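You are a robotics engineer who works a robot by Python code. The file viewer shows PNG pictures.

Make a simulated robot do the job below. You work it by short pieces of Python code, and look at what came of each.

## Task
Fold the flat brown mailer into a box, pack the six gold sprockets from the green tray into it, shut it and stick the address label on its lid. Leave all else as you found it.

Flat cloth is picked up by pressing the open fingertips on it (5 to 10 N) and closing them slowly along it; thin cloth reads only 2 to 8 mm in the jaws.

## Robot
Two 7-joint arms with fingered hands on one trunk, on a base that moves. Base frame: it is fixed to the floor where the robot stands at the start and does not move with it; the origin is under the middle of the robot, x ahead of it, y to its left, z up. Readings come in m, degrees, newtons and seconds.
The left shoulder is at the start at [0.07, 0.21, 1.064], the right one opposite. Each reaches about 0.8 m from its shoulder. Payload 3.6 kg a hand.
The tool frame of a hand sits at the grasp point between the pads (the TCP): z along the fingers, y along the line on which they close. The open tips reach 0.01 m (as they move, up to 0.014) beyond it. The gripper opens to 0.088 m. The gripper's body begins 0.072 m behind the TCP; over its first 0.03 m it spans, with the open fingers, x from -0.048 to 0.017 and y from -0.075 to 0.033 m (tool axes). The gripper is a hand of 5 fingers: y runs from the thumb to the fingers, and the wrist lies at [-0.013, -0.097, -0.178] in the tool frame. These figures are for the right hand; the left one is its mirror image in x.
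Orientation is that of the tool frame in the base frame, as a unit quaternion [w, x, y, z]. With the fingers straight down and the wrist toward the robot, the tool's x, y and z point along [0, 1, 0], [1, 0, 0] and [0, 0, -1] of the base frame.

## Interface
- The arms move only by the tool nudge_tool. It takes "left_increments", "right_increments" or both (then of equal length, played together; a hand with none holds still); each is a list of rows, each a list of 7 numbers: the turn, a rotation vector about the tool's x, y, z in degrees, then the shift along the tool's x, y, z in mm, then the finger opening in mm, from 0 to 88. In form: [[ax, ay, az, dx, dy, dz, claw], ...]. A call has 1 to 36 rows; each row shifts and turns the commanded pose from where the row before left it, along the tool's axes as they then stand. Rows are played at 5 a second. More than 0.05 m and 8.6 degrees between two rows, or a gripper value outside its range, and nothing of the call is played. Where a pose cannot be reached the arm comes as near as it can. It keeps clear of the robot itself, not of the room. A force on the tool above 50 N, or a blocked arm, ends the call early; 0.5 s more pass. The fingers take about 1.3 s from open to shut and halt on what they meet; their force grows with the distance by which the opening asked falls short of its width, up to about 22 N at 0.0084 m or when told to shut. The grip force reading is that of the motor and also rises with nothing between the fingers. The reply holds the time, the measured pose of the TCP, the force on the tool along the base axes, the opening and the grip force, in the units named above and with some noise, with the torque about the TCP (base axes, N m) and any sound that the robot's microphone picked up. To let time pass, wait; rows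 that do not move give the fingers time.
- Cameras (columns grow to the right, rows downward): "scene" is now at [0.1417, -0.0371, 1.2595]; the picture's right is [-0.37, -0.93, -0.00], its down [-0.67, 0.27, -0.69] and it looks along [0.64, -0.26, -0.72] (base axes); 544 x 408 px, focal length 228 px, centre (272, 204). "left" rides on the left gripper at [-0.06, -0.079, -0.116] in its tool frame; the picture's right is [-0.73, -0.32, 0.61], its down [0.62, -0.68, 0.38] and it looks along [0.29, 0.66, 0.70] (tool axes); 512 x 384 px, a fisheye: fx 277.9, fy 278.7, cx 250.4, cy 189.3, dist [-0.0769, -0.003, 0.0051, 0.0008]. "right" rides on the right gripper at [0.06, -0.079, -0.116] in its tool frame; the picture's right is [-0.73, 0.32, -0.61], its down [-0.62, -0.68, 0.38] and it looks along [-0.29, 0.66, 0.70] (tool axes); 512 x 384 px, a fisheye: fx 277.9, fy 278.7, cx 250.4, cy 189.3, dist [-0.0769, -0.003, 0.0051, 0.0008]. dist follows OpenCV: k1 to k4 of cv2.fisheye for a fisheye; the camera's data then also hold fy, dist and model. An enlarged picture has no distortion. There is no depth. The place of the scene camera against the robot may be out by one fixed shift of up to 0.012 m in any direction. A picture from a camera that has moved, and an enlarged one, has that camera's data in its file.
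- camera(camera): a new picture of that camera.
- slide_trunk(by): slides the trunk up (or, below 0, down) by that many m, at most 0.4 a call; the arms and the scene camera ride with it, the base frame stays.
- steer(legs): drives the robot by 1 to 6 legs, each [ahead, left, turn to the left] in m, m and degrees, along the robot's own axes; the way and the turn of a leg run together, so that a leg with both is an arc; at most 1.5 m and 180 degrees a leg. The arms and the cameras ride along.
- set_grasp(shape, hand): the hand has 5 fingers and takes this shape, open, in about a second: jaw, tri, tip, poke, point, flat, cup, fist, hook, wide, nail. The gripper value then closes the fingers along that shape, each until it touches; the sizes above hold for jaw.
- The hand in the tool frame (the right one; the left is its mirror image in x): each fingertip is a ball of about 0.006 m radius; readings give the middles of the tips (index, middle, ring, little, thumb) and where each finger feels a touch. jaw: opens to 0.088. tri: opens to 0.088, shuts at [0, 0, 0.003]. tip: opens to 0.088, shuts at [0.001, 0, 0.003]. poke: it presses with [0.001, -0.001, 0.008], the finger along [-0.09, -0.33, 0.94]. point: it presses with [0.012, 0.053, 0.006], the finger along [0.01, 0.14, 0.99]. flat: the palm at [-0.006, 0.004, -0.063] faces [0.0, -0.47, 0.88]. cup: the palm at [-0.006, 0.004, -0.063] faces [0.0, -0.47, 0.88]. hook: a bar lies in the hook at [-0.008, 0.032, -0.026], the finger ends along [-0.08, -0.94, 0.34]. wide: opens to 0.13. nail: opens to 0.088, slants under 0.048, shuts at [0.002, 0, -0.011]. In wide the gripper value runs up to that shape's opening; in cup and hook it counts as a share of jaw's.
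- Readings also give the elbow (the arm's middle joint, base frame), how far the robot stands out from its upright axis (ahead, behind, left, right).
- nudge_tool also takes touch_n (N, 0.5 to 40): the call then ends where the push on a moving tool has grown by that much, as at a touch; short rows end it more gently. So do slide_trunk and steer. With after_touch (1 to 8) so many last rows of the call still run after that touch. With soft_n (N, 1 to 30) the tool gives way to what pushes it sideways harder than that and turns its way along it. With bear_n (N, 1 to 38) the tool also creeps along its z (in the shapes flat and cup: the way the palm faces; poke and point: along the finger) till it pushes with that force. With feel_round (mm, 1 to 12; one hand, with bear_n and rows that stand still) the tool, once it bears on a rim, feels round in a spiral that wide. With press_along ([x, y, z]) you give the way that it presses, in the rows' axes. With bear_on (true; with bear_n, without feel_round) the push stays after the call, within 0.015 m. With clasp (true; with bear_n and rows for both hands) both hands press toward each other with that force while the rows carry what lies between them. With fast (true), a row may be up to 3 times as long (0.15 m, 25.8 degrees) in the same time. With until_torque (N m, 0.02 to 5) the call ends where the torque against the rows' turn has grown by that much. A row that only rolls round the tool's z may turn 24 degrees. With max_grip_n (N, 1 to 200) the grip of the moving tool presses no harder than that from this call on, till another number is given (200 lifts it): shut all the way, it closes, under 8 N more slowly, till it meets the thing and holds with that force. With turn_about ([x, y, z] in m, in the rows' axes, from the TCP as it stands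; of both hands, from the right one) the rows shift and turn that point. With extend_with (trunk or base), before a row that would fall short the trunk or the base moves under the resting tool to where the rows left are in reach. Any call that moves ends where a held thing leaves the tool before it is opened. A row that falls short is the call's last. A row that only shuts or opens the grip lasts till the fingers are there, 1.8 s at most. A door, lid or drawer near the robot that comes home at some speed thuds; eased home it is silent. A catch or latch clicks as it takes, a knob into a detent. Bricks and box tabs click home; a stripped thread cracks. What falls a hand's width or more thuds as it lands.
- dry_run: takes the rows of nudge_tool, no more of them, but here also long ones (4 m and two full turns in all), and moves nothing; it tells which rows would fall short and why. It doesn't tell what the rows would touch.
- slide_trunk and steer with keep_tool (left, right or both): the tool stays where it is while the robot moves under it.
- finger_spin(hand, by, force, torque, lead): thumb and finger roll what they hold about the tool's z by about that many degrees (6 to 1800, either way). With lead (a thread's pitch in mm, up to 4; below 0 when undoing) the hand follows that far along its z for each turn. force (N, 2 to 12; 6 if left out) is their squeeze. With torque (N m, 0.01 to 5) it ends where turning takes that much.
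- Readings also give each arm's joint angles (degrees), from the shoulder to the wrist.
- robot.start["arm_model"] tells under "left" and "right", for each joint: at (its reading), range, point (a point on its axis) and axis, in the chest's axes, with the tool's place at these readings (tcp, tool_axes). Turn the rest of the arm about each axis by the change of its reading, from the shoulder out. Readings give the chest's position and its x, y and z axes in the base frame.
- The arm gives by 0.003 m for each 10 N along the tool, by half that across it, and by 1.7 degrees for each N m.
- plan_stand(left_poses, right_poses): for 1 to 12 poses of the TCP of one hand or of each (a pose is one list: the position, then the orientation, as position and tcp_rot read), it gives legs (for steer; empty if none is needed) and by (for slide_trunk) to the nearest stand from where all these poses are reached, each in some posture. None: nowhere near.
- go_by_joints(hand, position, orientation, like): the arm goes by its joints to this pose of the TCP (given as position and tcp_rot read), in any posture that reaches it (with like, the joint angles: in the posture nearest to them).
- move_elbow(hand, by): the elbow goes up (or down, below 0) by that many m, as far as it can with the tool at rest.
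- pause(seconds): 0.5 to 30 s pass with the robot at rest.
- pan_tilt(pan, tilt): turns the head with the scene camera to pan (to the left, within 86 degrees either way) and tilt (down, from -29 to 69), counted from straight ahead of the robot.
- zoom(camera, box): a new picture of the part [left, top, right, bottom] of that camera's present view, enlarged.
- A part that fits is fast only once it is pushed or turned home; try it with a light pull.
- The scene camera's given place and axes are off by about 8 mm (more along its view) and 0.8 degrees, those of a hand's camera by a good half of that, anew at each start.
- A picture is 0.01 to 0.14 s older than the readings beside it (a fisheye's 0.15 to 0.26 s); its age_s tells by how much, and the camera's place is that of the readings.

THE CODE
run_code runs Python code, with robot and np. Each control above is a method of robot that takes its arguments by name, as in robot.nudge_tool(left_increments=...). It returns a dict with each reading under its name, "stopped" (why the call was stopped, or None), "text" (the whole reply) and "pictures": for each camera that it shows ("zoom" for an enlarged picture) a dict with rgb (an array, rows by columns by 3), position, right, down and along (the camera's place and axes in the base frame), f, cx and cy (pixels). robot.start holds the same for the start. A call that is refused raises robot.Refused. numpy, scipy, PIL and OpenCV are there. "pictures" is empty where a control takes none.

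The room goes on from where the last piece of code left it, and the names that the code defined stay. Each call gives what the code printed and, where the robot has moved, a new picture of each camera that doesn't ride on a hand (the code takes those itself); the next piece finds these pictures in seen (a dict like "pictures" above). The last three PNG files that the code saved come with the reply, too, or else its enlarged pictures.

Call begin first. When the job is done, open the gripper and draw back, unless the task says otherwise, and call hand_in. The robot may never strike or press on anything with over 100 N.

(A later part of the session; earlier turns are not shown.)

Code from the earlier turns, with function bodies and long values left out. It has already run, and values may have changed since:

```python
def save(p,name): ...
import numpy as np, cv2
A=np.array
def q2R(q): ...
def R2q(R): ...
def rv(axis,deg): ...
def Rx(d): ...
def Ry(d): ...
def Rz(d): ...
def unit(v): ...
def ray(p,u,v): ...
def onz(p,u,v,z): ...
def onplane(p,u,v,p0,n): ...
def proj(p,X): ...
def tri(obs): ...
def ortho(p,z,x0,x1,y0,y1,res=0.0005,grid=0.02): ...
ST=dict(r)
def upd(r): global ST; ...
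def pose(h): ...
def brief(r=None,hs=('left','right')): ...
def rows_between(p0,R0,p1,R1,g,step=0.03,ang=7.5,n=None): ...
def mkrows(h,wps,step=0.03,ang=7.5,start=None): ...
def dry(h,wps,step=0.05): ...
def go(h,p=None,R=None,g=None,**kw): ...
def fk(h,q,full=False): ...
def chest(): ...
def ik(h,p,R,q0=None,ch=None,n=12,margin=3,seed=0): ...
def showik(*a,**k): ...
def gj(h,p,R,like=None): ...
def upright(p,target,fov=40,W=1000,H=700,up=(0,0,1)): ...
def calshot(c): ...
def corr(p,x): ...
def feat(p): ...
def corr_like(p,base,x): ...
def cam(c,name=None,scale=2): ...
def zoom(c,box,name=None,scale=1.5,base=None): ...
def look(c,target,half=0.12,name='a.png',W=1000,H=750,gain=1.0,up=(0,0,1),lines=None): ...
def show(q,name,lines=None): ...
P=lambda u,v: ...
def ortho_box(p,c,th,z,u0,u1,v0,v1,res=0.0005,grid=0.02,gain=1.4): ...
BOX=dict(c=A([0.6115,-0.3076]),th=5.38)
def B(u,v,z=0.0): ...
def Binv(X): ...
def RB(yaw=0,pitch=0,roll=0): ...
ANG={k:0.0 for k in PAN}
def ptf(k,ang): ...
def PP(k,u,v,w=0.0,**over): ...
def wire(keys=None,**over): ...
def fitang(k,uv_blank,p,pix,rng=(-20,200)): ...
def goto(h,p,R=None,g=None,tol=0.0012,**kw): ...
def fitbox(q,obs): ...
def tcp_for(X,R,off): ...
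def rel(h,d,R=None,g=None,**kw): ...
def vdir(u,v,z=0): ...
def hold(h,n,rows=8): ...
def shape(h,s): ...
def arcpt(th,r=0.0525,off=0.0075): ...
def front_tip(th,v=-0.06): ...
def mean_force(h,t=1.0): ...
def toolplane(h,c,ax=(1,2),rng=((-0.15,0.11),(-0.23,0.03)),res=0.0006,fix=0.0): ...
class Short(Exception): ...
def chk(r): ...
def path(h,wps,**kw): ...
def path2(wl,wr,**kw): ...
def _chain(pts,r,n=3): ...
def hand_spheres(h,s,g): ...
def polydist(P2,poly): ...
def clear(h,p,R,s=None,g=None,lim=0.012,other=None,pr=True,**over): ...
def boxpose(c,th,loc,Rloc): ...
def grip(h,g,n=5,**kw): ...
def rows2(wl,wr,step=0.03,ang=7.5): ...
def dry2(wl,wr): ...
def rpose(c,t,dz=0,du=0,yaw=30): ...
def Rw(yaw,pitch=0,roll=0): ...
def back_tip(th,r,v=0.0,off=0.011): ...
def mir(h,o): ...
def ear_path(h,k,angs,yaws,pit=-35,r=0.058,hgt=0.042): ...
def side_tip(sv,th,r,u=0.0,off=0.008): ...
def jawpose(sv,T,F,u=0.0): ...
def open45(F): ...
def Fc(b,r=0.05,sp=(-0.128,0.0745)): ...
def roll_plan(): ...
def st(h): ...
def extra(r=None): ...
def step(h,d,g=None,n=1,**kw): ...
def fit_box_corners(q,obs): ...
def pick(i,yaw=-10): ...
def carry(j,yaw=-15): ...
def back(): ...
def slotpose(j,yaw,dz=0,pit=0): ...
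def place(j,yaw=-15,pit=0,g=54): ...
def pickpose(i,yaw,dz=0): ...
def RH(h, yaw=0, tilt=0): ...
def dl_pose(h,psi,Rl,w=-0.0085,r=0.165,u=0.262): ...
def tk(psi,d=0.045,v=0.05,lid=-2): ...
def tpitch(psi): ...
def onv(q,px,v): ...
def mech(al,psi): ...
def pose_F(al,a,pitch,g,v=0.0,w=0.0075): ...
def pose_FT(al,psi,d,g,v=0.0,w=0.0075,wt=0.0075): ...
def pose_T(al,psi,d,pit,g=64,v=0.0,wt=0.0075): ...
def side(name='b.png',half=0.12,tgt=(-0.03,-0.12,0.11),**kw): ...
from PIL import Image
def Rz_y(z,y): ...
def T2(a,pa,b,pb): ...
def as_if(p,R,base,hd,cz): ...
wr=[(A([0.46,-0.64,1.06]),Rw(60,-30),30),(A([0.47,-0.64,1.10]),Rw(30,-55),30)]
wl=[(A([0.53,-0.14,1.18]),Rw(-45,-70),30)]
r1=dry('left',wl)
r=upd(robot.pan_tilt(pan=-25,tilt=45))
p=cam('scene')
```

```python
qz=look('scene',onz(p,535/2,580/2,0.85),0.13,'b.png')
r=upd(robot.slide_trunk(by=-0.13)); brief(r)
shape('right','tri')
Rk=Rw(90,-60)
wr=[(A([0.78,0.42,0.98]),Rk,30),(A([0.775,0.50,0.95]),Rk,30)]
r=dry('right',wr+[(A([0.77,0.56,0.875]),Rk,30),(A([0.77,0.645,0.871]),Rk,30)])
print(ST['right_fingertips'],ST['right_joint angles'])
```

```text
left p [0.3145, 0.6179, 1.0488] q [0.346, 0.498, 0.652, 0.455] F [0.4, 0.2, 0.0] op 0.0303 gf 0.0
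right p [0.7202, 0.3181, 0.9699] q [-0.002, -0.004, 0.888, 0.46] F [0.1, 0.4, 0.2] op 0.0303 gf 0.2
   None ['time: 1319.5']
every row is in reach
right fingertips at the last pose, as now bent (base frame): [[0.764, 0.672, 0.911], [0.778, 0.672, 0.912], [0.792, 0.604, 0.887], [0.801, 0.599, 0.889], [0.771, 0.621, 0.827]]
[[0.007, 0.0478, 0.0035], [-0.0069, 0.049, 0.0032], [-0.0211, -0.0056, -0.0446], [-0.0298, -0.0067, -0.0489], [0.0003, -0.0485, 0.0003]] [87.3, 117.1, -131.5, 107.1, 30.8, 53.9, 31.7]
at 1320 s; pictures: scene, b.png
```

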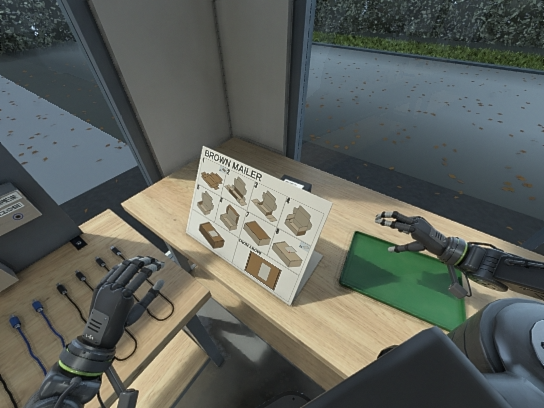

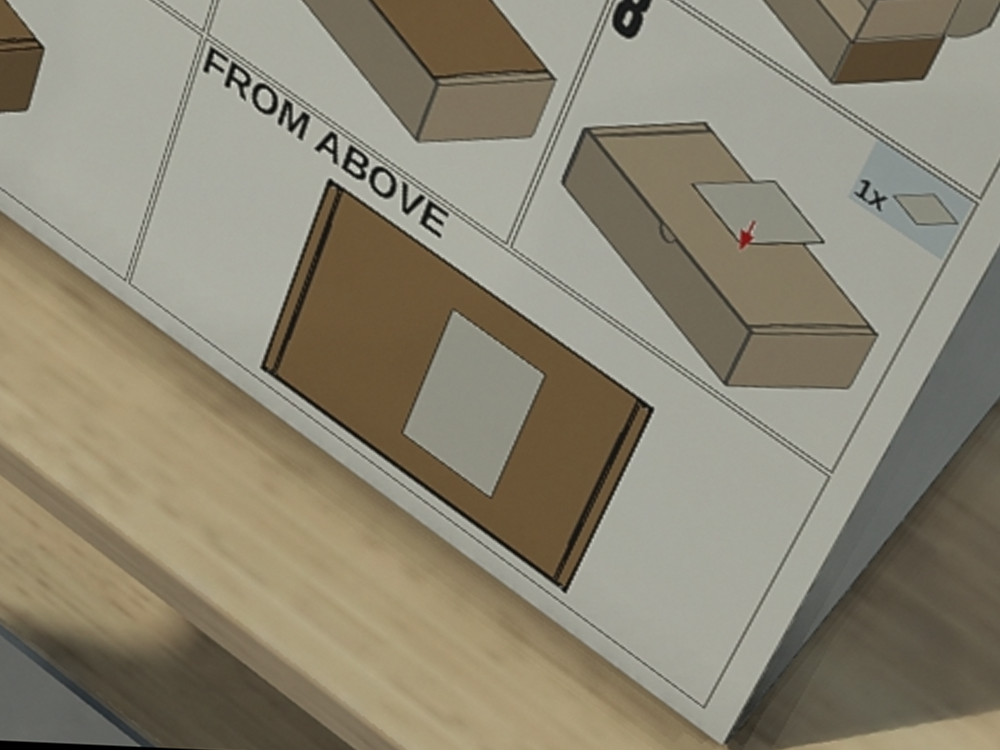

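```python
import cv2
Hh=cv2.getPerspectiveTransform(np.float32([(330,180),(654,409),(566,591),(262,367)]),np.float32([(0.086,0.1325),(0.086,-0.1325),(-0.086,-0.1325),(-0.086,0.1325)]))
print(cv2.perspectiveTransform(np.float32([[(454,310),(545,375),(492,497),(402,433)]]),Hh).round(4))
path('right',[(A([0.78,0.42,0.99]),Rk,88),(A([0.775,0.53,0.99]),Rk,88)])
print(ST['right_elbow'],ST['right_joint angles'])
grip('right',6,n=3)
v1=look('right',A([0.80,0.66,0.865]),0.11,'a.png',gain=1.2)
go('right',A([0.775,0.54,0.90]),Rk,6)
v2=look('right',A([0.80,0.66,0.865]),0.11,'b.png',gain=1.2)
print(ST['right_elbow'],ST['right_joint angles'],ST['right_fingertips'])
```

```text
[[[ 0.0568  0.0174]
  [ 0.0567 -0.0575]
  [-0.0569 -0.0585]
  [-0.0583  0.0182]]]
right p [0.7743, 0.5305, 0.9912] q [0.002, 0.0, 0.866, 0.5] F [-0.4, 0.5, 0.0] op 0.0814 gf 0.1
   None ['time: 1322.6', "right joints allow a turn about the tool's z of: [80.0, -250.0]"]
[0.6991, 0.1171, 1.1839] [88.5, 80.7, -127.9, 93.8, 66.6, 48.2, 15.2]
right p [0.7744, 0.53, 0.991] q [0.001, -0.001, 0.867, 0.499] F [0.7, 0.1, 0.4] op 0.0066 gf 0.0
   None ['time: 1325.0', "right joints allow a turn about the tool's z of: [80.0, -250.0]"]
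None
right p [0.776, 0.5403, 0.9007] q [0.0, 0.001, 0.865, 0.503] F [0.4, 0.6, -0.3] op 0.0053 gf 0.1
   None ['time: 1326.4', "right joints allow a turn about the tool's z of: [90.0, -230.0]"]
[0.7044, 0.1782, 1.134] [67.4, 67.3, -121.2, 77.1, 72.5, 61.9, 12.3] [[0.0063, 0.0076, 0.0029], [-0.0073, 0.0102, 0.0027], [-0.0209, -0.0048, -0.0462], [-0.0296, -0.0069, -0.0522], [0.0001, -0.0097, 0.0026]]
at 1326 s; pictures: scene, a.png, b.png
```

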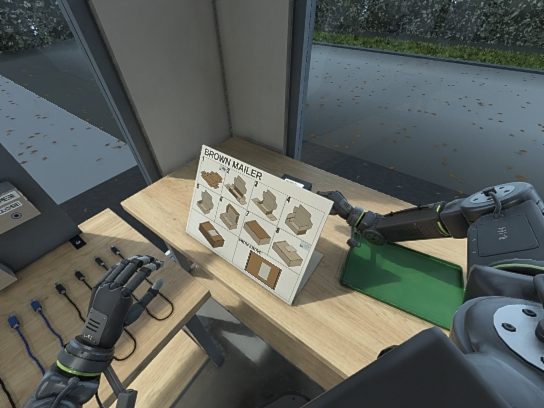

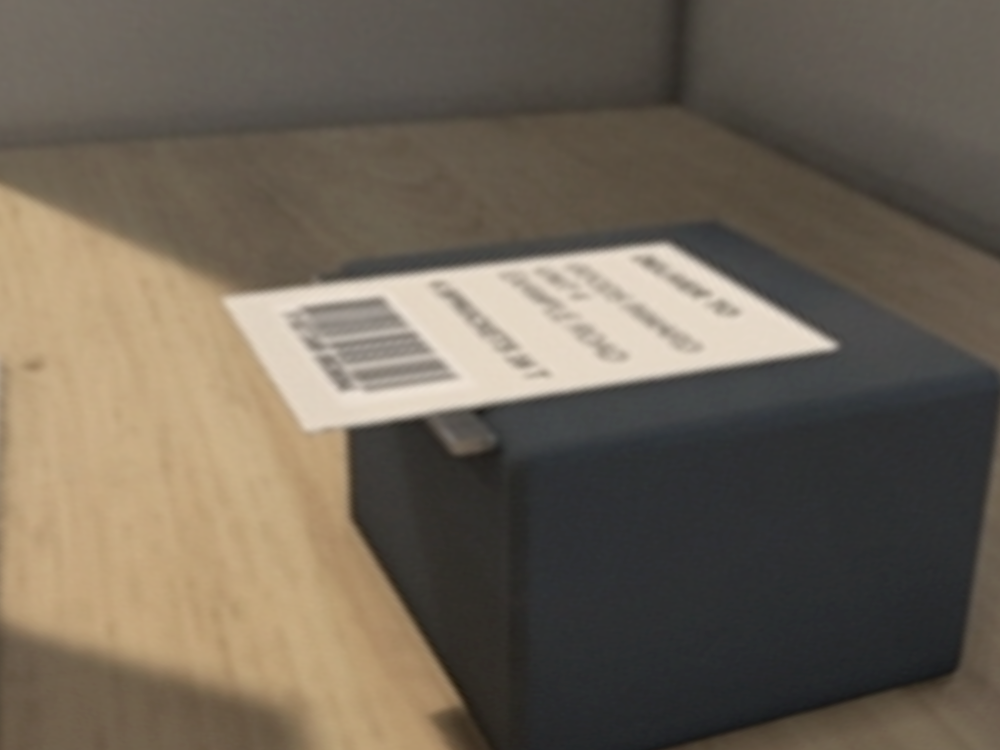

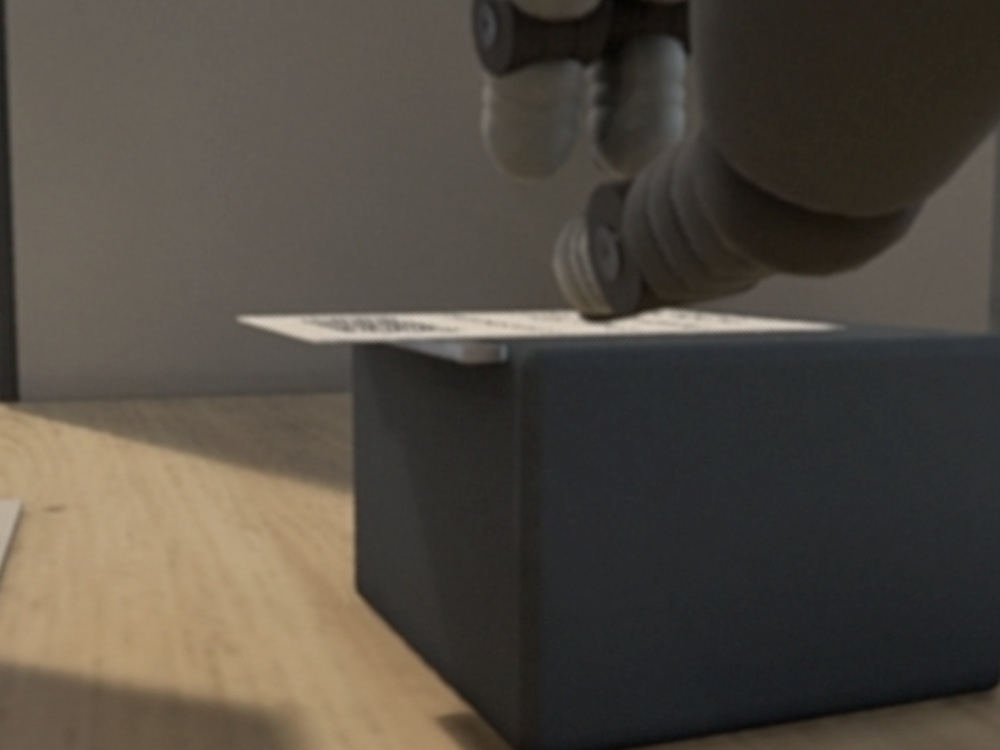

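```python
LB={}
for n,pa,pb in [('nearR',(305,432),(312,342)),('nearL',(222,299),(235,318)),('farR',(838,346),(843,327)),('plateR',(452,447),(463,350)),('blockNR',(515,462),(525,356)),('blockNLb',(352,517),(357,590))]:
    LB[n],e=T2(v1,pa,v2,pb); print(n,LB[n],np.round(e,4))
z=LB['nearR'][2]; print('farL',onz(v1,668,241,z))
print(np.linalg.norm(LB['nearR']-LB['nearL']),np.linalg.norm(LB['nearR']-LB['farR']))
```

```text
nearR [0.7515 0.6201 0.8758] [0.0009 0.0009]
nearL [0.7454 0.6946 0.8768] [0.0009 0.0009]
farR [0.8648 0.628  0.8762] [0.0007 0.0007]
plateR [0.7759 0.6082 0.8747] [0.0009 0.0009]
blockNR [0.7849 0.6006 0.874 ] [0.0006 0.0006]
blockNLb [0.7772 0.7166 0.8037] [0.0013 0.0013]
farL [0.8608 0.7085 0.8758]
0.07479812633463792 0.11356197993519566
at 1326 s; pictures: none, as the robot has not moved
```

```python
Rk=Rw(89,-61)
PK_=A([0.7635,0.632,0.8755])
goto('right',PK_+A([0,-0.045,0]),Rk,26,touch_n=5)
v3=look('right',A([0.77,0.64,0.872]),0.06,'a.png',gain=1.2)
goto('right',PK_,Rk,26,touch_n=4,step=0.006); st('right')
v4=look('right',A([0.77,0.64,0.872]),0.06,'b.png',gain=1.2)
print(ST['right_elbow'],ST['right_joint angles'],ST['right_fingertips'])
```

```text
right p [0.7652, 0.585, 0.875] q [0.005, 0.008, 0.862, 0.507] F [-0.2, -0.2, 0.0] op 0.0241 gf 0.0
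   None ['time: 1330.5', "right joints allow a turn about the tool's z of: [90.0, -230.0]"]
right p [0.7647, 0.6329, 0.8753] q [0.006, 0.006, 0.86, 0.51] F [-0.2, -0.7, 1.2] op 0.0241 gf 0.0
   None ['time: 1334.1', "right joints allow a turn about the tool's z of: [80.0, -180.0]"]
F [-0.2, -0.7, 1.2] op 0.0241 gf 0.0 touch [] [] None
[0.6871, 0.2552, 1.0982] [63.8, 51.0, -117.6, 62.3, 79.2, 60.0, 11.6] [[0.0066, 0.0191, 0.0032], [-0.007, 0.0199, 0.0033], [-0.0209, -0.0048, -0.0462], [-0.0296, -0.0069, -0.0522], [-0.0001, -0.0206, 0.0035]]
at 1334 s; pictures: scene, a.png, b.png
```

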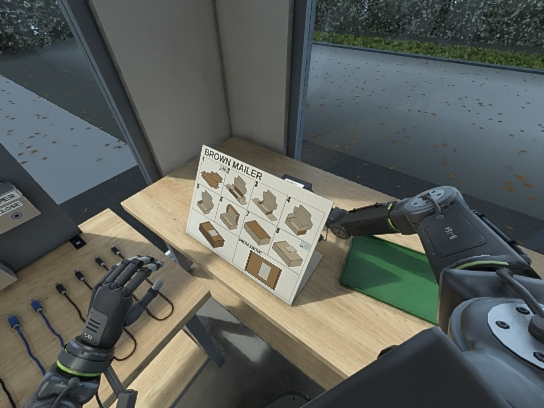

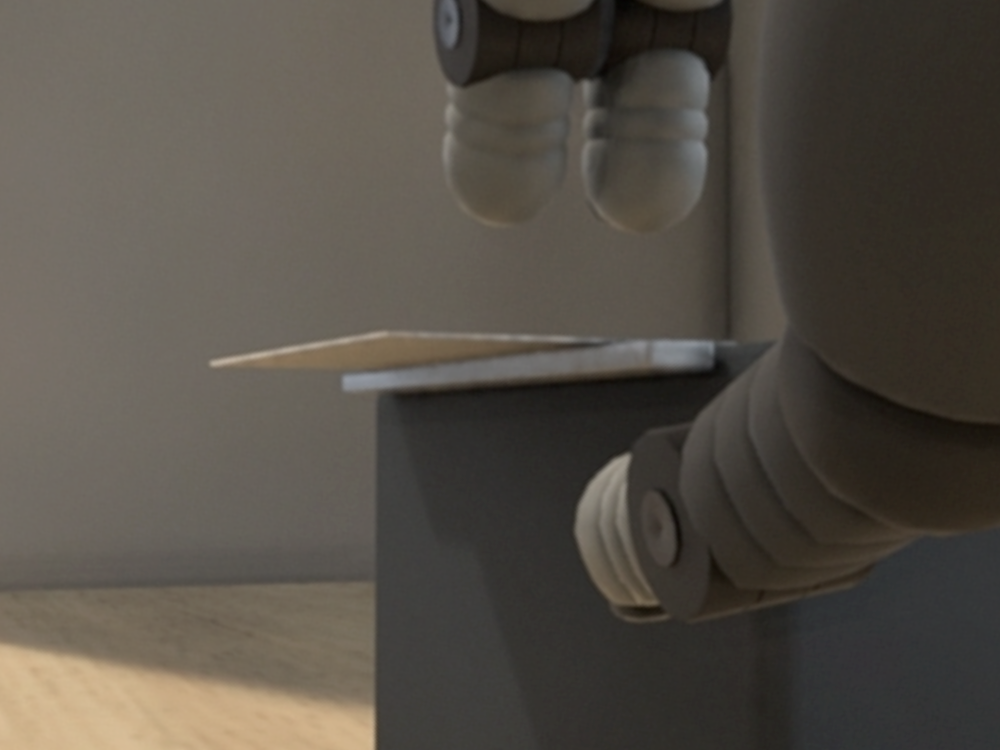

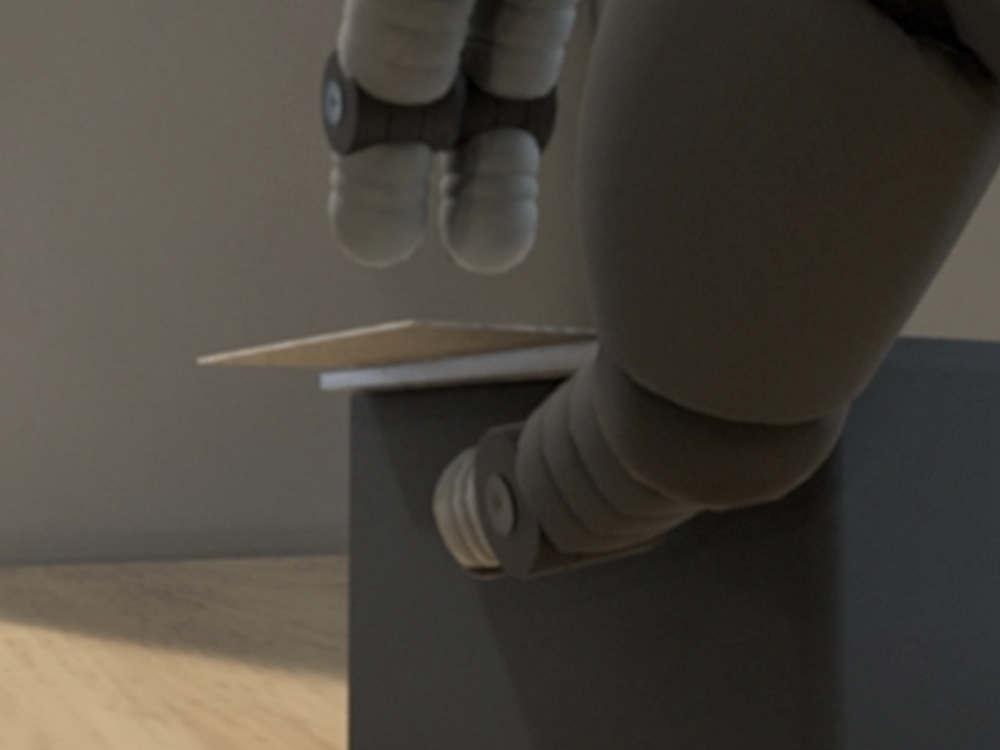

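```python
c,e=tri([(v1,305,432),(v3,385,332),(v4,412,320)]); print(c,np.round(e,4))
goto('right',A([0.7638,0.633,c[2]+0.002]),Rk,26)
grip('right',10,n=3); st('right')
v5=look('right',A([0.77,0.64,0.872]),0.06,'a.png',gain=1.2)
grip('right',0,n=6,max_grip_n=7); st('right')
v6=look('right',A([0.77,0.64,0.872]),0.09,'b.png',gain=1.2)
print(ST['right_fingertips'],ST['right_touch'])
```

```text
[0.7506 0.62   0.8758] [0.0001 0.0005 0.0005]
right p [0.7644, 0.6333, 0.8772] q [0.004, 0.008, 0.862, 0.507] F [-0.3, 0.4, -0.5] op 0.0241 gf 0.1
   None ['time: 1335.0', "right joints allow a turn about the tool's z of: [80.0, -180.0]"]
right p [0.7644, 0.6333, 0.8773] q [0.004, 0.008, 0.862, 0.507] F [-0.2, -0.7, 0.1] op 0.009 gf 0.0
   None ['time: 1336.5', "right joints allow a turn about the tool's z of: [80.0, -180.0]"]
None
F [-0.2, -0.7, 0.1] op 0.009 gf 0.0 touch [] [] None
right p [0.7645, 0.6337, 0.8776] q [0.005, 0.008, 0.86, 0.51] F [0.2, 0.1, 1.4] op 0.0 gf 7.0
   None ['time: 1338.2', "right joints allow a turn about the tool's z of: [80.0, -180.0]"]
[[0.0078, 0.0021, 0.005], [-0.005, 0.0039, 0.0095], None, None, [0.0005, -0.0051, -0.0092]]
F [0.2, 0.1, 1.4] op 0.0 gf 7.0 touch [[84, 858, 77], [97, 864, 76], None, None, [92, 843, 78]] [] None
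[[0.0079, 0.0054, 0.0035], [-0.0072, 0.007, 0.004], [-0.0214, -0.0055, -0.0522], [-0.0304, -0.0067, -0.0584], [-0.0001, -0.0048, 0.0016]] [[0.0078, 0.0021, 0.005], [-0.005, 0.0039, 0.0095], None, None, [0.0005, -0.0051, -0.0092]]
at 1338 s; pictures: scene, a.png, b.png
```

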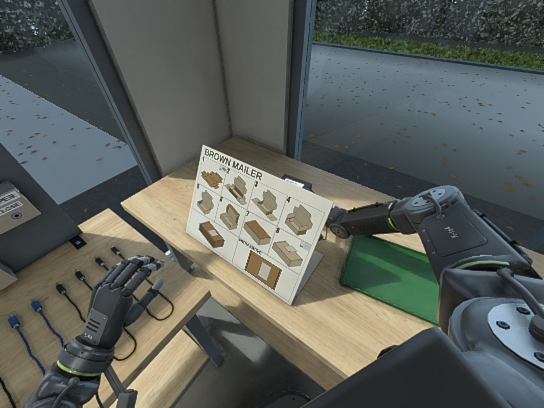

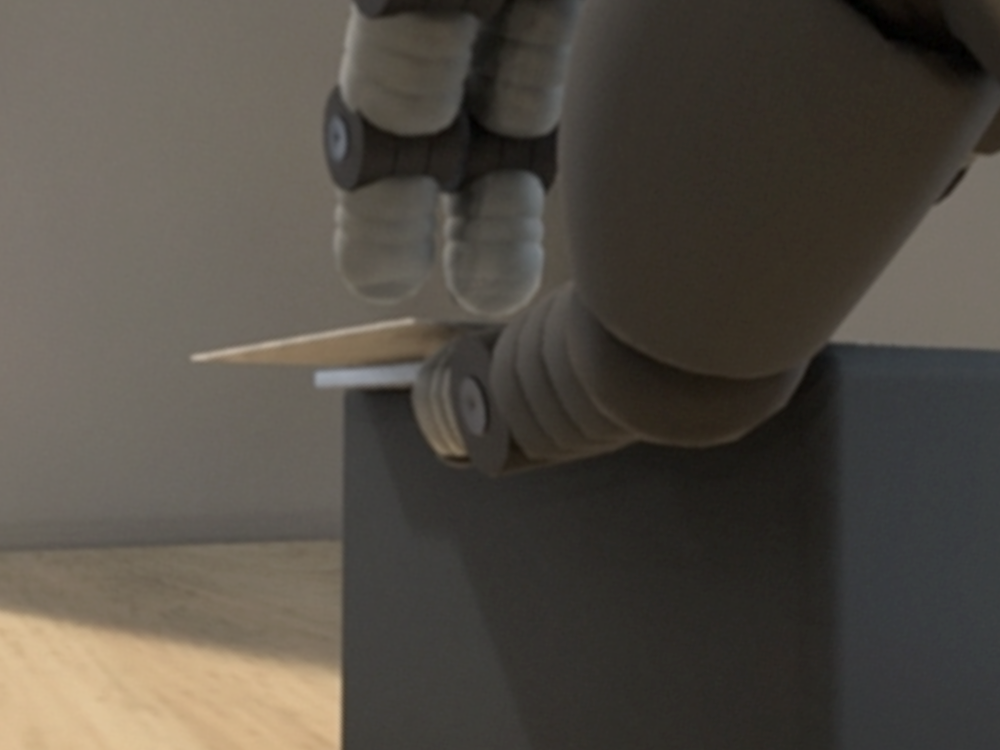

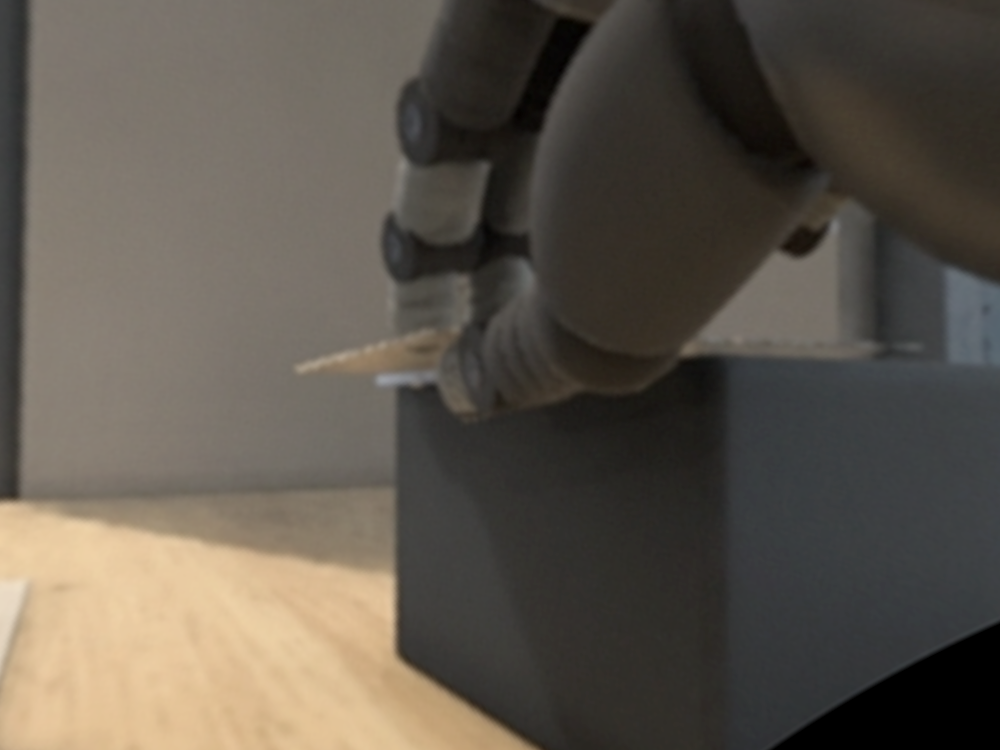

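```python
p_,R_=pose('right')
for dz in [0.004,0.01,0.02]:
    r=go('right',p_+A([-dz*0.2,0,dz]),Rk,0,quiet=True,step=0.003,touch_n=8); print(dz,r['right_force'],r['right_gripper_force'],r['right_touch'],extra())
    if r['stopped']: break
v7=look('right',A([0.79,0.65,0.885]),0.1,'b.png',gain=1.2)
```

```text
0.004 [0.2, 0.7, 0.9] 7.4 [[0.0079, 0.0024, 0.0043], [-0.0052, 0.0026, 0.007], None, None, [0.0015, -0.003, -0.0055]] []
0.01 [-0.5, 0.4, 0.5] 6.4 [[0.0073, 0.0009, 0.0042], [-0.0066, 0.0007, 0.0044], None, None, [-0.0003, -0.0012, 0.0002]] []
0.02 [-0.1, 0.2, 0.5] 6.8 [[0.0076, 0.0, 0.0026], [-0.0067, 0.0009, 0.0043], None, None, [-0.0002, -0.0006, 0.0014]] []
at 1341 s; pictures: scene, b.png
```

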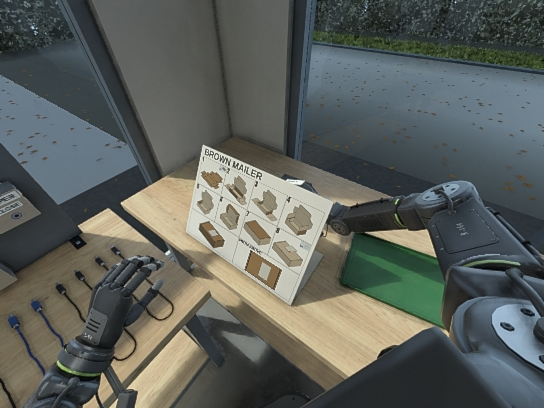

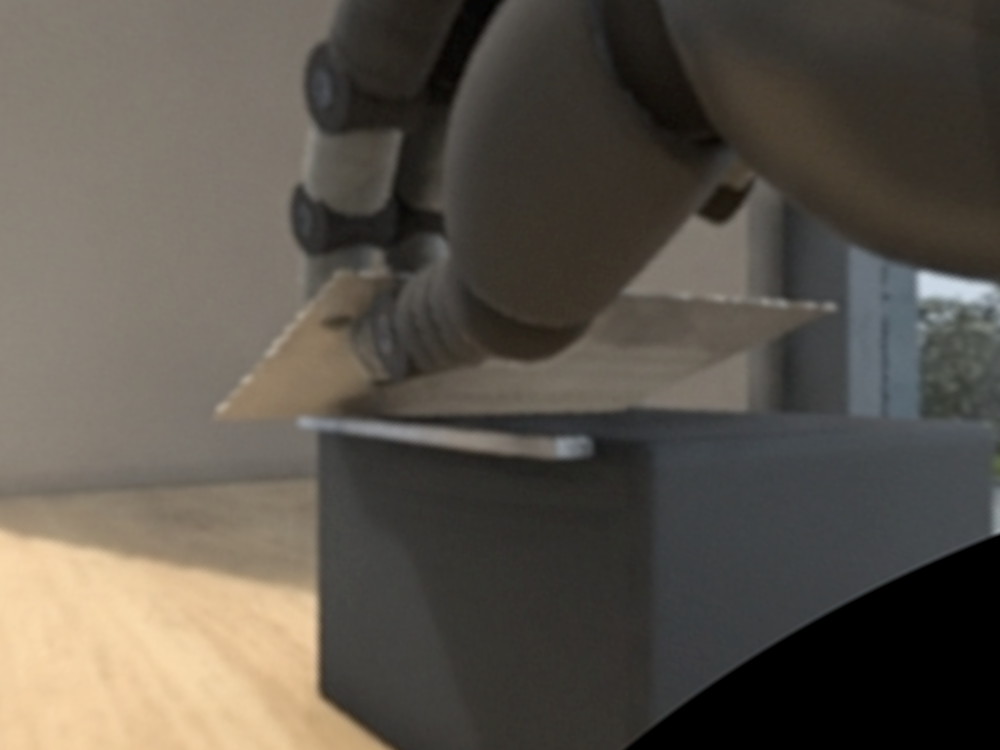

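```python
for dz in [0.035,0.06]:
    r=go('right',p_+A([-0.003,0,dz]),Rk,0,quiet=True,step=0.005); print(dz,r['right_force'],r['right_gripper_force'],r['right_touch'],extra())
v7=look('right',pose('right')[0]+A([0.03,0.03,-0.015]),0.1,'a.png',gain=1.2)
r=go('right',A([0.78,0.50,0.98]),Rk,0,step=0.012); print(r['right_touch'])
r=go('right',A([0.78,0.36,1.0]),Rk,0,step=0.015); print(r['right_touch'])
v8=look('right',pose('right')[0]+A([0.03,0.03,-0.015]),0.1,'b.png',gain=1.2)
s8=look('scene',pose('right')[0]+A([0.03,0.03,-0.015]),0.12,'c.png',gain=1.0)
```

```text
0.035 [0.6, 0.0, -1.1] 6.9 [[0.0078, -0.0006, 0.0029], [-0.007, 0.0, 0.0029], None, None, [-0.0006, -0.0004, 0.0019]] []
0.06 [0.2, 0.2, -1.3] 6.9 [[0.0073, 0.0003, 0.0032], [-0.0066, 0.0005, 0.0026], None, None, [0.0001, -0.0002, 0.0022]] []
right p [0.7796, 0.499, 0.9811] q [0.006, 0.006, 0.862, 0.507] F [-0.7, 1.1, 0.5] op 0.0 gf 7.4
   None ['time: 1346.9', "right joints allow a turn about the tool's z of: [80.0, -250.0]"]
[[0.0081, 0.0002, 0.003], [-0.0067, 0.0004, 0.0032], None, None, [-0.0007, 0.0001, 0.0022]]
right p [0.7808, 0.3612, 0.9978] q [0.006, 0.006, 0.862, 0.507] F [-0.8, 0.5, 0.4] op 0.0 gf 7.0
   None ['time: 1349.5', "right joints allow a turn about the tool's z of: [100.0, -360.0]"]
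[[0.0084, -0.0005, 0.0029], [-0.0069, 0.0004, 0.0027], None, None, [-0.0006, -0.0002, 0.0019]]
at 1350 s; pictures: scene, a.png, b.png, c.png
```

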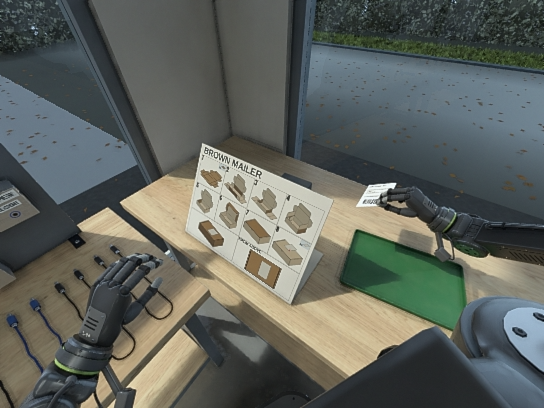

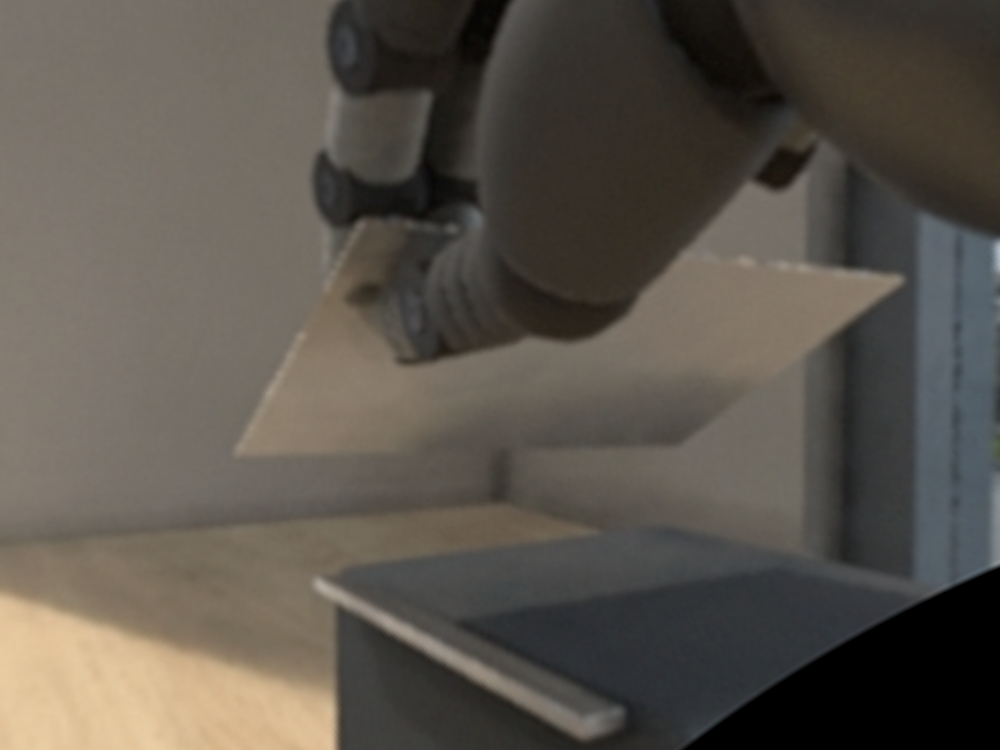

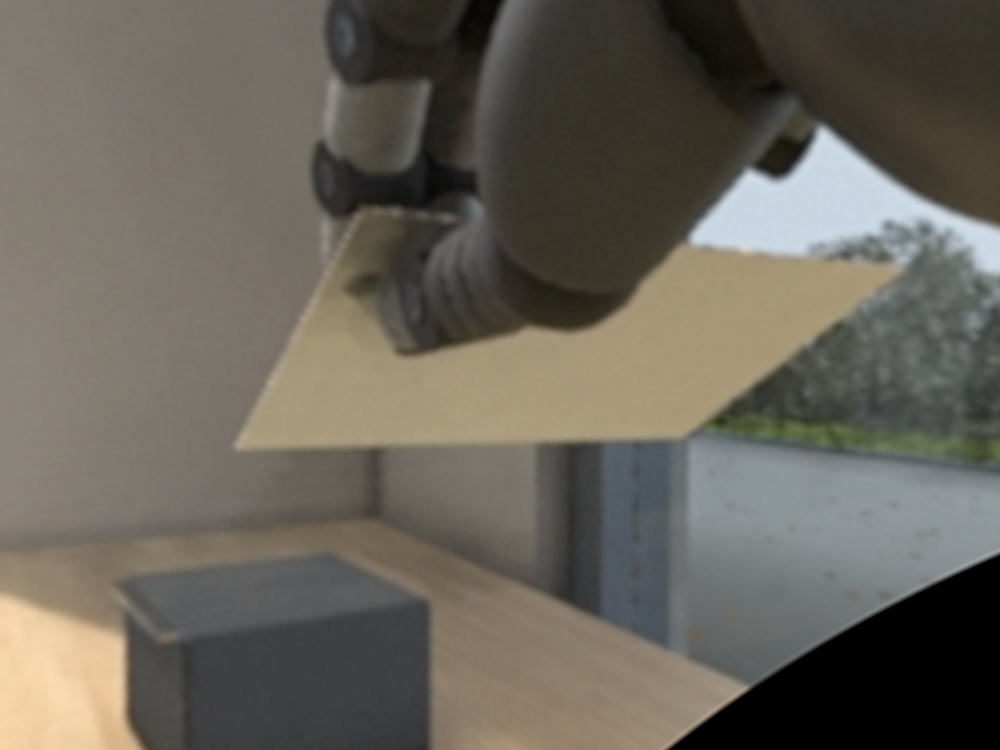

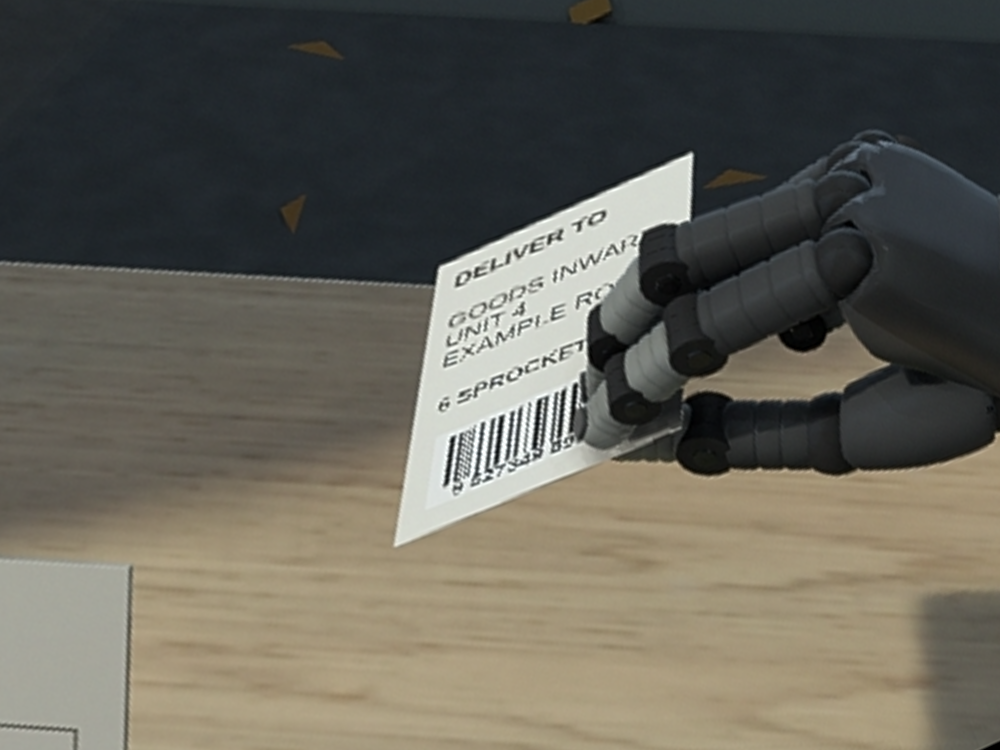

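```python
from scipy.optimize import least_squares
from scipy.spatial.transform import Rotation as Rot
LW,LH=0.076,0.114
LC={'nearR':A([-LH/2,-LW/2,0]),'nearL':A([-LH/2,LW/2,0]),'farL':A([LH/2,LW/2,0]),'farR':A([LH/2,-LW/2,0])}
def fit_label(obs,x0):
    def f(x):
        R=Rot.from_rotvec(x[3:]).as_matrix(); out=[]
        for q,k,px,w in obs:
            out+=list(w*(proj(q,A([x[:3]+R@LC[k]]))[0]-A(px)))
        return A(out)
    s=least_squares(f,x0); return s.x[:3],Rot.from_rotvec(s.x[3:]).as_matrix(),s.fun
pt,Rt=pose('right')
c,Rlab,fun=fit_label([(v8,'nearR',(362,208),1),(v8,'nearL',(235,448),1),(v8,'farL',(688,437),1),(v8,'farR',(908,268),1)],np.r_[pt+A([0.04,0.02,-0.01]),-0.5,0,0])
print(c,fun.round(1)); LT_p=Rt.T@(c-pt); LT_R=Rt.T@Rlab
print(LT_p,LT_R.round(3))
for k in LC: print(k,(LT_p+LT_R@LC[k]).round(4),proj(s8,A([c+Rlab@LC[k]])).round(0))
print('pinch in label frame',LT_R.T@(A([0,0,0.0025])-LT_p))
for base,hd,cz in [((0.141,-0.211),0,1.2),((0.141,-0.211),0,1.3),((0.16,-0.25),20,1.22)]:
    print(base,hd,cz)
    p_,R_=as_if(A([0.575,-0.25,0.905]),Rw(84,-60),base,hd,cz); showik('right',p_,R_,10)
```

```text
[0.822  0.382  0.9862] [-1.  -0.1  2.4  0.1 -3.7  0.8  2.  -0.6]
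[-0.0408  0.0001  0.0245] [[-0.999  0.048 -0.009]
 [-0.01  -0.028  1.   ]
 [ 0.047  0.998  0.028]]
nearR [ 0.0143  0.0018 -0.0162] [[674. 425.]]
nearL [ 0.0179 -0.0003  0.0597] [[384. 544.]]
farL [-0.0959 -0.0015  0.0651] [[432. 264.]]
farR [-0.0995  0.0006 -0.0108] [[687. 150.]]
pinch in label frame [-0.0418 -0.02   -0.0011]
(0.141, -0.211) 0 1.2
  q [ 38.  47. -71.  91.  -5.  47.  54.] margin 34 elbow [0.65 0.23 1.02]
  q [ 28.  44. -57.  91. -19.  49.  65.] margin 32 elbow [0.63 0.22 1.  ]
  q [ 11.  27. -24.  91. 126. -63. -93.] margin 18 elbow [0.55 0.21 0.93]
  q [  63.   47. -108.   91. -152.  -51. -149.] margin 12 elbow [0.68 0.28 1.09]
(0.141, -0.211) 0 1.3
  q [ 32.  35. -71.  68.  -8.  60.  47.] margin 21 elbow [0.61 0.26 0.98]
  q [ 46.  36. -97.  68.  17.  61.  33.] margin 20 elbow [0.63 0.29 1.01]
  q [  52.   35. -108.   68. -153.  -63. -152.] margin 11 elbow [0.64 0.3  1.03]
  q [  14.   22.  -30.   68.  132.  -70. -112.] margin 11 elbow [0.54 0.24 0.92]
(0.16, -0.25) 20 1.22
  q [  3.  61. -45. 104.   6.  42.  36.] margin 39 elbow [0.64 0.1  1.03]
  q [ -5.  56. -33. 104.  -7.  42.  47.] margin 39 elbow [0.62 0.09 1.01]
  q [ 37.  67. -89. 104.  34.  47.  14.] margin 34 elbow [0.68 0.14 1.09]
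  q [-16.  27.   0. 104. 126. -58. -97.] margin 23 elbow [0.5  0.09 0.93]
  q [  29.   67.  -78.  104. -151.  -46. -162.] margin 10 elbow [0.68 0.13 1.07]
at 1350 s; pictures: none, as the robot has not moved
```

```python
r=upd(robot.slide_trunk(by=0.12)); brief(r)
bx,by,bh=ST['robot x, y, heading']
r=upd(robot.steer(legs=[[0,0,-bh]])); print(r['stopped'],r['robot x, y, heading'],extra(),r['right_touch'])
if not r['stopped']:
    bx,by,bh=ST['robot x, y, heading']; d=Rz(-bh)@A([0.141-bx,-0.215-by,0])
    r=upd(robot.steer(legs=[[float(d[0]),float(d[1]),0]])); print(r['stopped'],r['robot x, y, heading'],extra(),r['right_touch'])
upd(robot.pan_tilt(pan=0,tilt=55)); brief()
print(ST['right_elbow'],ST['left_elbow'])
q=look('scene',B(0,0,0.075),0.2,'a.png',lines=wire(['lid','F','SL','SR'],lid=94.5))
```

```text
left p [0.3168, 0.6186, 1.1672] q [0.347, 0.498, 0.652, 0.454] F [-0.2, -0.5, 0.1] op 0.0303 gf 0.0
right p [0.7809, 0.3616, 1.1171] q [0.005, 0.007, 0.863, 0.506] F [-0.1, 0.5, -0.1] op 0.0 gf 6.7
   None ['time: 1351.6']
None [0.1855, 0.2418, 0.6] [] [[0.0078, -0.0008, 0.0028], [-0.007, 0.0002, 0.0025], None, None, [0.0004, 0.0, 0.0014]]
None [0.136, -0.2056, 0.5] [] [[0.0079, -0.0006, 0.0021], [-0.0075, -0.0001, 0.0027], None, None, [0.0006, -0.0005, 0.0018]]
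left p [0.5291, -0.1361, 1.1677] q [0.528, 0.759, 0.312, 0.218] F [-0.1, -0.9, 0.2] op 0.0303 gf 0.2
right p [0.5338, -0.666, 1.1188] q [0.259, 0.439, 0.742, 0.435] F [-0.4, -0.1, 0.5] op 0.0 gf 7.0
   None ['time: 1359.2']
[0.156, -0.7168, 1.321] [0.2702, 0.2757, 1.193]
at 1359 s; pictures: scene, a.png
```

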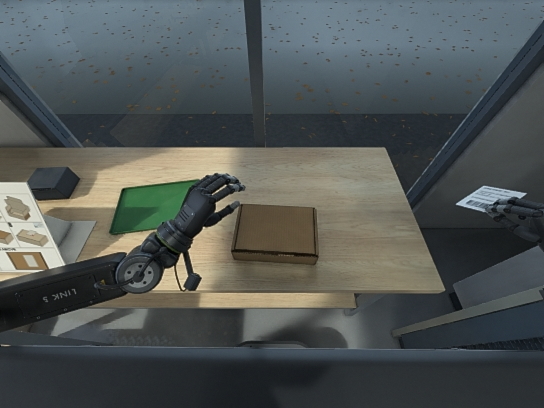

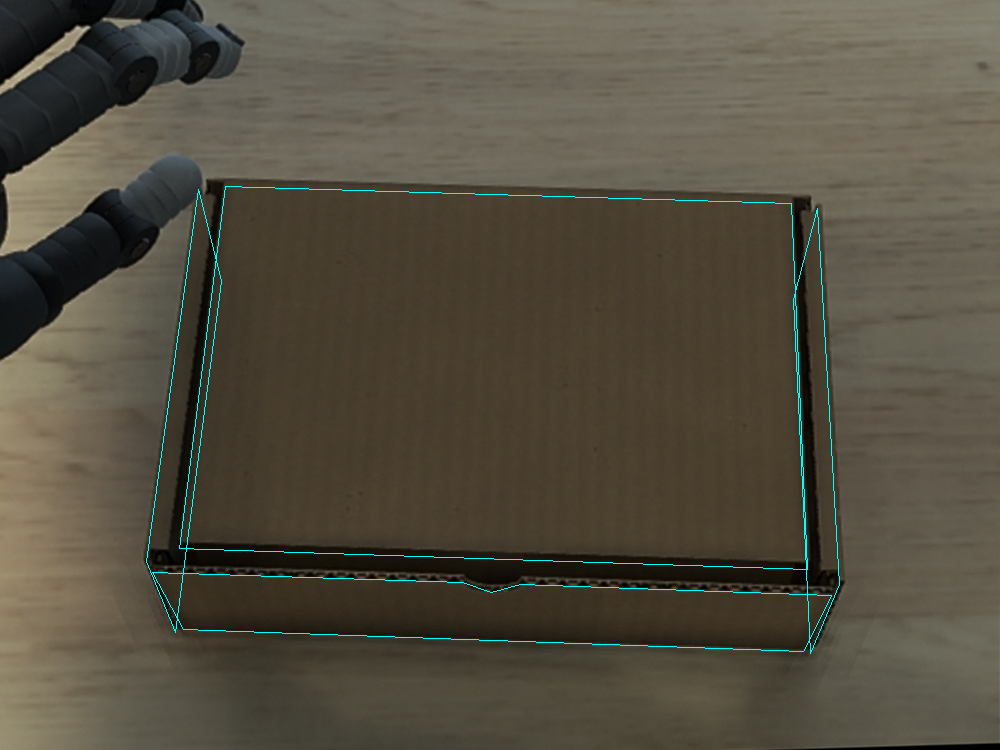

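```python
BOX['c']=BOX['c']+A([0.002,0.0]); ANG.update(lid=94.5,T=88,DL=89,DR=89)
def lidz(u): return 0.0765+(u-0.088)*np.tan(np.radians(1.5))
U0,V0=0.006,-0.016
def label_pose(theta,gap=0.0):
    Rl_=Rz(BOX['th'])@Ry(-1.5)@Rx(-theta)
    edge=B(U0,V0+LW/2,lidz(U0)+gap+0.0004)
    c=edge-Rl_@A([0,LW/2,0]); return c,Rl_
def hand_for(theta,gap=0.0):
    c,Rl_=label_pose(theta,gap); R=Rl_@LT_R.T; return c-R@LT_p,R
for th in [24,27,30]:
    p_,R_=hand_for(th); print(th,p_.round(4),R_[:,2].round(2),end=' '); clear('right',p_,R_,'jaw',2,lim=0.025)
p_,R_=hand_for(28)
pin=label_pose(28)[0]+label_pose(28)[1]@A([0.012,LW/2-0.008,0])
for yaw,pit in [(-45,-25),(-60,-30),(-75,-35)]:
    Rq=RB(yaw,pit); pq=pin-Rq@A([0,-0.001,0.008]); print(yaw,pit,pq.round(3),end=' ')
    try: clear('left',pq,Rq,'poke',0,lim=0.03,other=(p_,R_))
    except Exception as e: print('err',e)
    showik('left',pq,Rq,8)
print(ST['left_joint angles'])
```

```text
24 [ 0.5847 -0.244   0.8972] [ 0.11  0.92 -0.38]     right wrist-SR 5, wrist-PR 5, palm-SR 7, palm-PR 7, palm-IR 8, palm-FR 10, wrist-FR 10, thumb-lid 11
27 [ 0.5847 -0.2427  0.9001] [ 0.11  0.9  -0.43]     right wrist-SR 10, wrist-PR 10, thumb-lid 14, palm-PR 15, palm-SR 15, wrist-FR 15, palm-IR 15, wrist-IR 16
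30 [ 0.5847 -0.2412  0.9029] [ 0.11  0.87 -0.47]     right wrist-SR 16, wrist-PR 16, thumb-lid 17, wrist-FR 21, wrist-IR 21, palm-PR 22, palm-SR 23, palm-IR 23
-45 -25 [ 0.64  -0.197  0.886]     left index-lid 5, thumb-lid 17, middle-lid 29
  q [ 35.  34. -74.  90.  15. -14.  32.] margin 54 elbow [0.37 0.15 1.11]
  q [ 20.  26. -50.  90.  43. -23. -13.] margin 49 elbow [0.32 0.12 1.06]
  q [   7.   11.  -26.   90. -132.   38.  139.] margin 32 elbow [0.27 0.05 1.02]
  q [  6.   7. -21.  90.  48. -41. -45.] margin 30 elbow [0.27 0.03 1.02]
  q [  33.   33.  -70.   90. -158.   15. -157.] margin 6 elbow [0.36 0.15 1.1 ]
-60 -30 [ 0.64  -0.196  0.886]     left index-lid 5, thumb-lid 15, middle-lid 27, ring-lid 30
  q [ 40.  34. -77.  80. -46.  13.  91.] margin 57 elbow [0.39 0.15 1.12]
  q [ 27.  29. -56.  80. -78.  24. 110.] margin 52 elbow [0.35 0.13 1.08]
  q [ 21.  24. -45.  80.  92. -31. -68.] margin 47 elbow [0.33 0.11 1.06]
  q [ 10.   5. -14.  80.  69. -54. -74.] margin 27 elbow [0.29 0.02 1.03]
  q [  55.   34. -101.   80. -144.  -11. -156.] margin 16 elbow [0.43 0.15 1.16]
-75 -35 [ 0.641 -0.195  0.886]     left index-lid 5, thumb-lid 12, middle-lid 26, ring-lid 28
  q [ 36.  27. -63.  65. -46.  41.  78.] margin 40 elbow [0.39 0.12 1.1 ]
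  q [ 32.  24. -54.  65. 124. -45. -97.] margin 36 elbow [0.38 0.11 1.09]
  q [ 26.  20. -41.  65. 110. -51. -93.] margin 30 elbow [0.36 0.09 1.07]
  q [  66.   25. -122.   65. -146.  -38. -146.] margin 18 elbow [0.46 0.11 1.19]
  q [ 20.   9. -19.  65.  89. -64. -90.] margin 17 elbow [0.34 0.04 1.05]
[21.9, 66.9, -64.2, 139.4, -89.8, -33.3, 133.0]
at 1359 s; pictures: none, as the robot has not moved
```

```python
shape('left','poke')
Rq=RB(-60,-27)
wl=[(A([0.62,-0.08,1.05]),RB(-55,-45),0),(A([0.645,-0.12,0.95]),Rq,0)]
p_,R_=hand_for(27)
wr=[(A([0.56,-0.50,1.05]),Rw(55,-60),0),(p_+A([0,-0.06,0.10]),R_,0),(p_+A([0,0,0.04]),R_,0)]
r1=dry('left',wl+[(pin-Rq@A([0,-0.001,0.008]),Rq,0)]); r2=dry('right',wr+[(p_,R_,0),(p_+vdir(0,-0.05,0),R_,0)])
if 'every row' in r1['text'] and 'every row' in r2['text']:
    path('left',wl); path('right',wr,step=0.02,ang=5)
    print(ST['right_touch'],ST['right_joint angles'],ST['left_joint angles'])
    q=look('scene',B(0,-0.02,0.09),0.17,'a.png')
    q2=look('left',B(0,-0.02,0.09),0.12,'b.png')
```

```text
left hand would fall short: row 4 (row 4: joint 3, 7 at its end (1 is at the shoulder); short by 0.018 m and 3.0 degrees; another posture of the arm reaches the last pose; with extend_with the robot looks for a place from which the rows are in reach)
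left fingertips at the last pose, as now bent (base frame): [[0.642, -0.203, 0.885], [0.639, -0.175, 0.918], [0.648, -0.164, 0.922], [0.657, -0.157, 0.925], [0.626, -0.187, 0.916]]
every row is in reach
right fingertips at the last pose, as now bent (base frame): [[0.576, -0.289, 0.901], [0.59, -0.29, 0.902], [0.598, -0.347, 0.921], [0.606, -0.352, 0.923], [0.583, -0.294, 0.895]]
at 1361 s; pictures: scene
```

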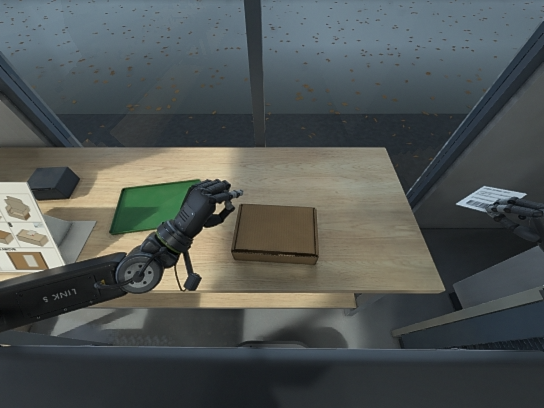

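```python
gj('left',A([0.63,-0.08,1.03]),Rq,like=[40,45,-70,105,0,-10,45])
wl=[(A([0.645,-0.12,0.95]),Rq,0)]
r1=dry('left',wl+[(pin-Rq@A([0,-0.001,0.008]),Rq,0),(B(0.05,-0.045,0.082),Rq,0),(B(-0.045,-0.045,0.082),Rq,0)])
if 'every row' in r1['text']:
    path('left',wl); path('right',wr,step=0.02,ang=5)
    print(ST['right_touch'],ST['right_joint angles'],ST['left_joint angles'])
    q=look('scene',B(0,-0.02,0.09),0.17,'a.png')
    q2=look('left',B(0,-0.02,0.09),0.12,'b.png')
```

```text
left p [0.6303, -0.0792, 1.0306] q [0.226, 0.947, 0.224, 0.055] F [0.4, 0.2, -1.1] op 0.0 gf 0.1
   None ['time: 1362.8']
[80.2, 59.9, -111.2, 106.6, -14.0, 11.2, 83.8] [0.3794, 0.2552, 1.2838]
every row is in reach
left fingertips at the last pose, as now bent (base frame): [[0.574, -0.259, 0.88], [0.573, -0.234, 0.916], [0.582, -0.223, 0.92], [0.589, -0.215, 0.925], [0.562, -0.242, 0.911]]
left p [0.6454, -0.1221, 0.9497] q [0.23, 0.946, 0.223, 0.051] F [0.4, -0.1, -0.6] op 0.0 gf 0.1
   None ['time: 1364.1', "left joints allow a turn about the tool's z of: [270.0, -160.0]"]
right p [0.5889, -0.2438, 0.9396] q [0.05, 0.028, 0.845, 0.531] F [0.2, 0.2, -0.7] op 0.0 gf 7.2
   None ['time: 1370.4', "right joints allow a turn about the tool's z of: [120.0, -170.0]"]
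[[0.0074, 0.0007, 0.0017], [-0.0081, 0.0004, 0.0027], None, None, [-0.0005, -0.001, 0.0016]] [55.5, 32.0, -114.6, 63.5, 34.3, 70.6, 22.5] [61.5, 48.7, -99.0, 93.6, -12.6, 10.6, 74.5]
at 1370 s; pictures: scene, a.png, b.png
```

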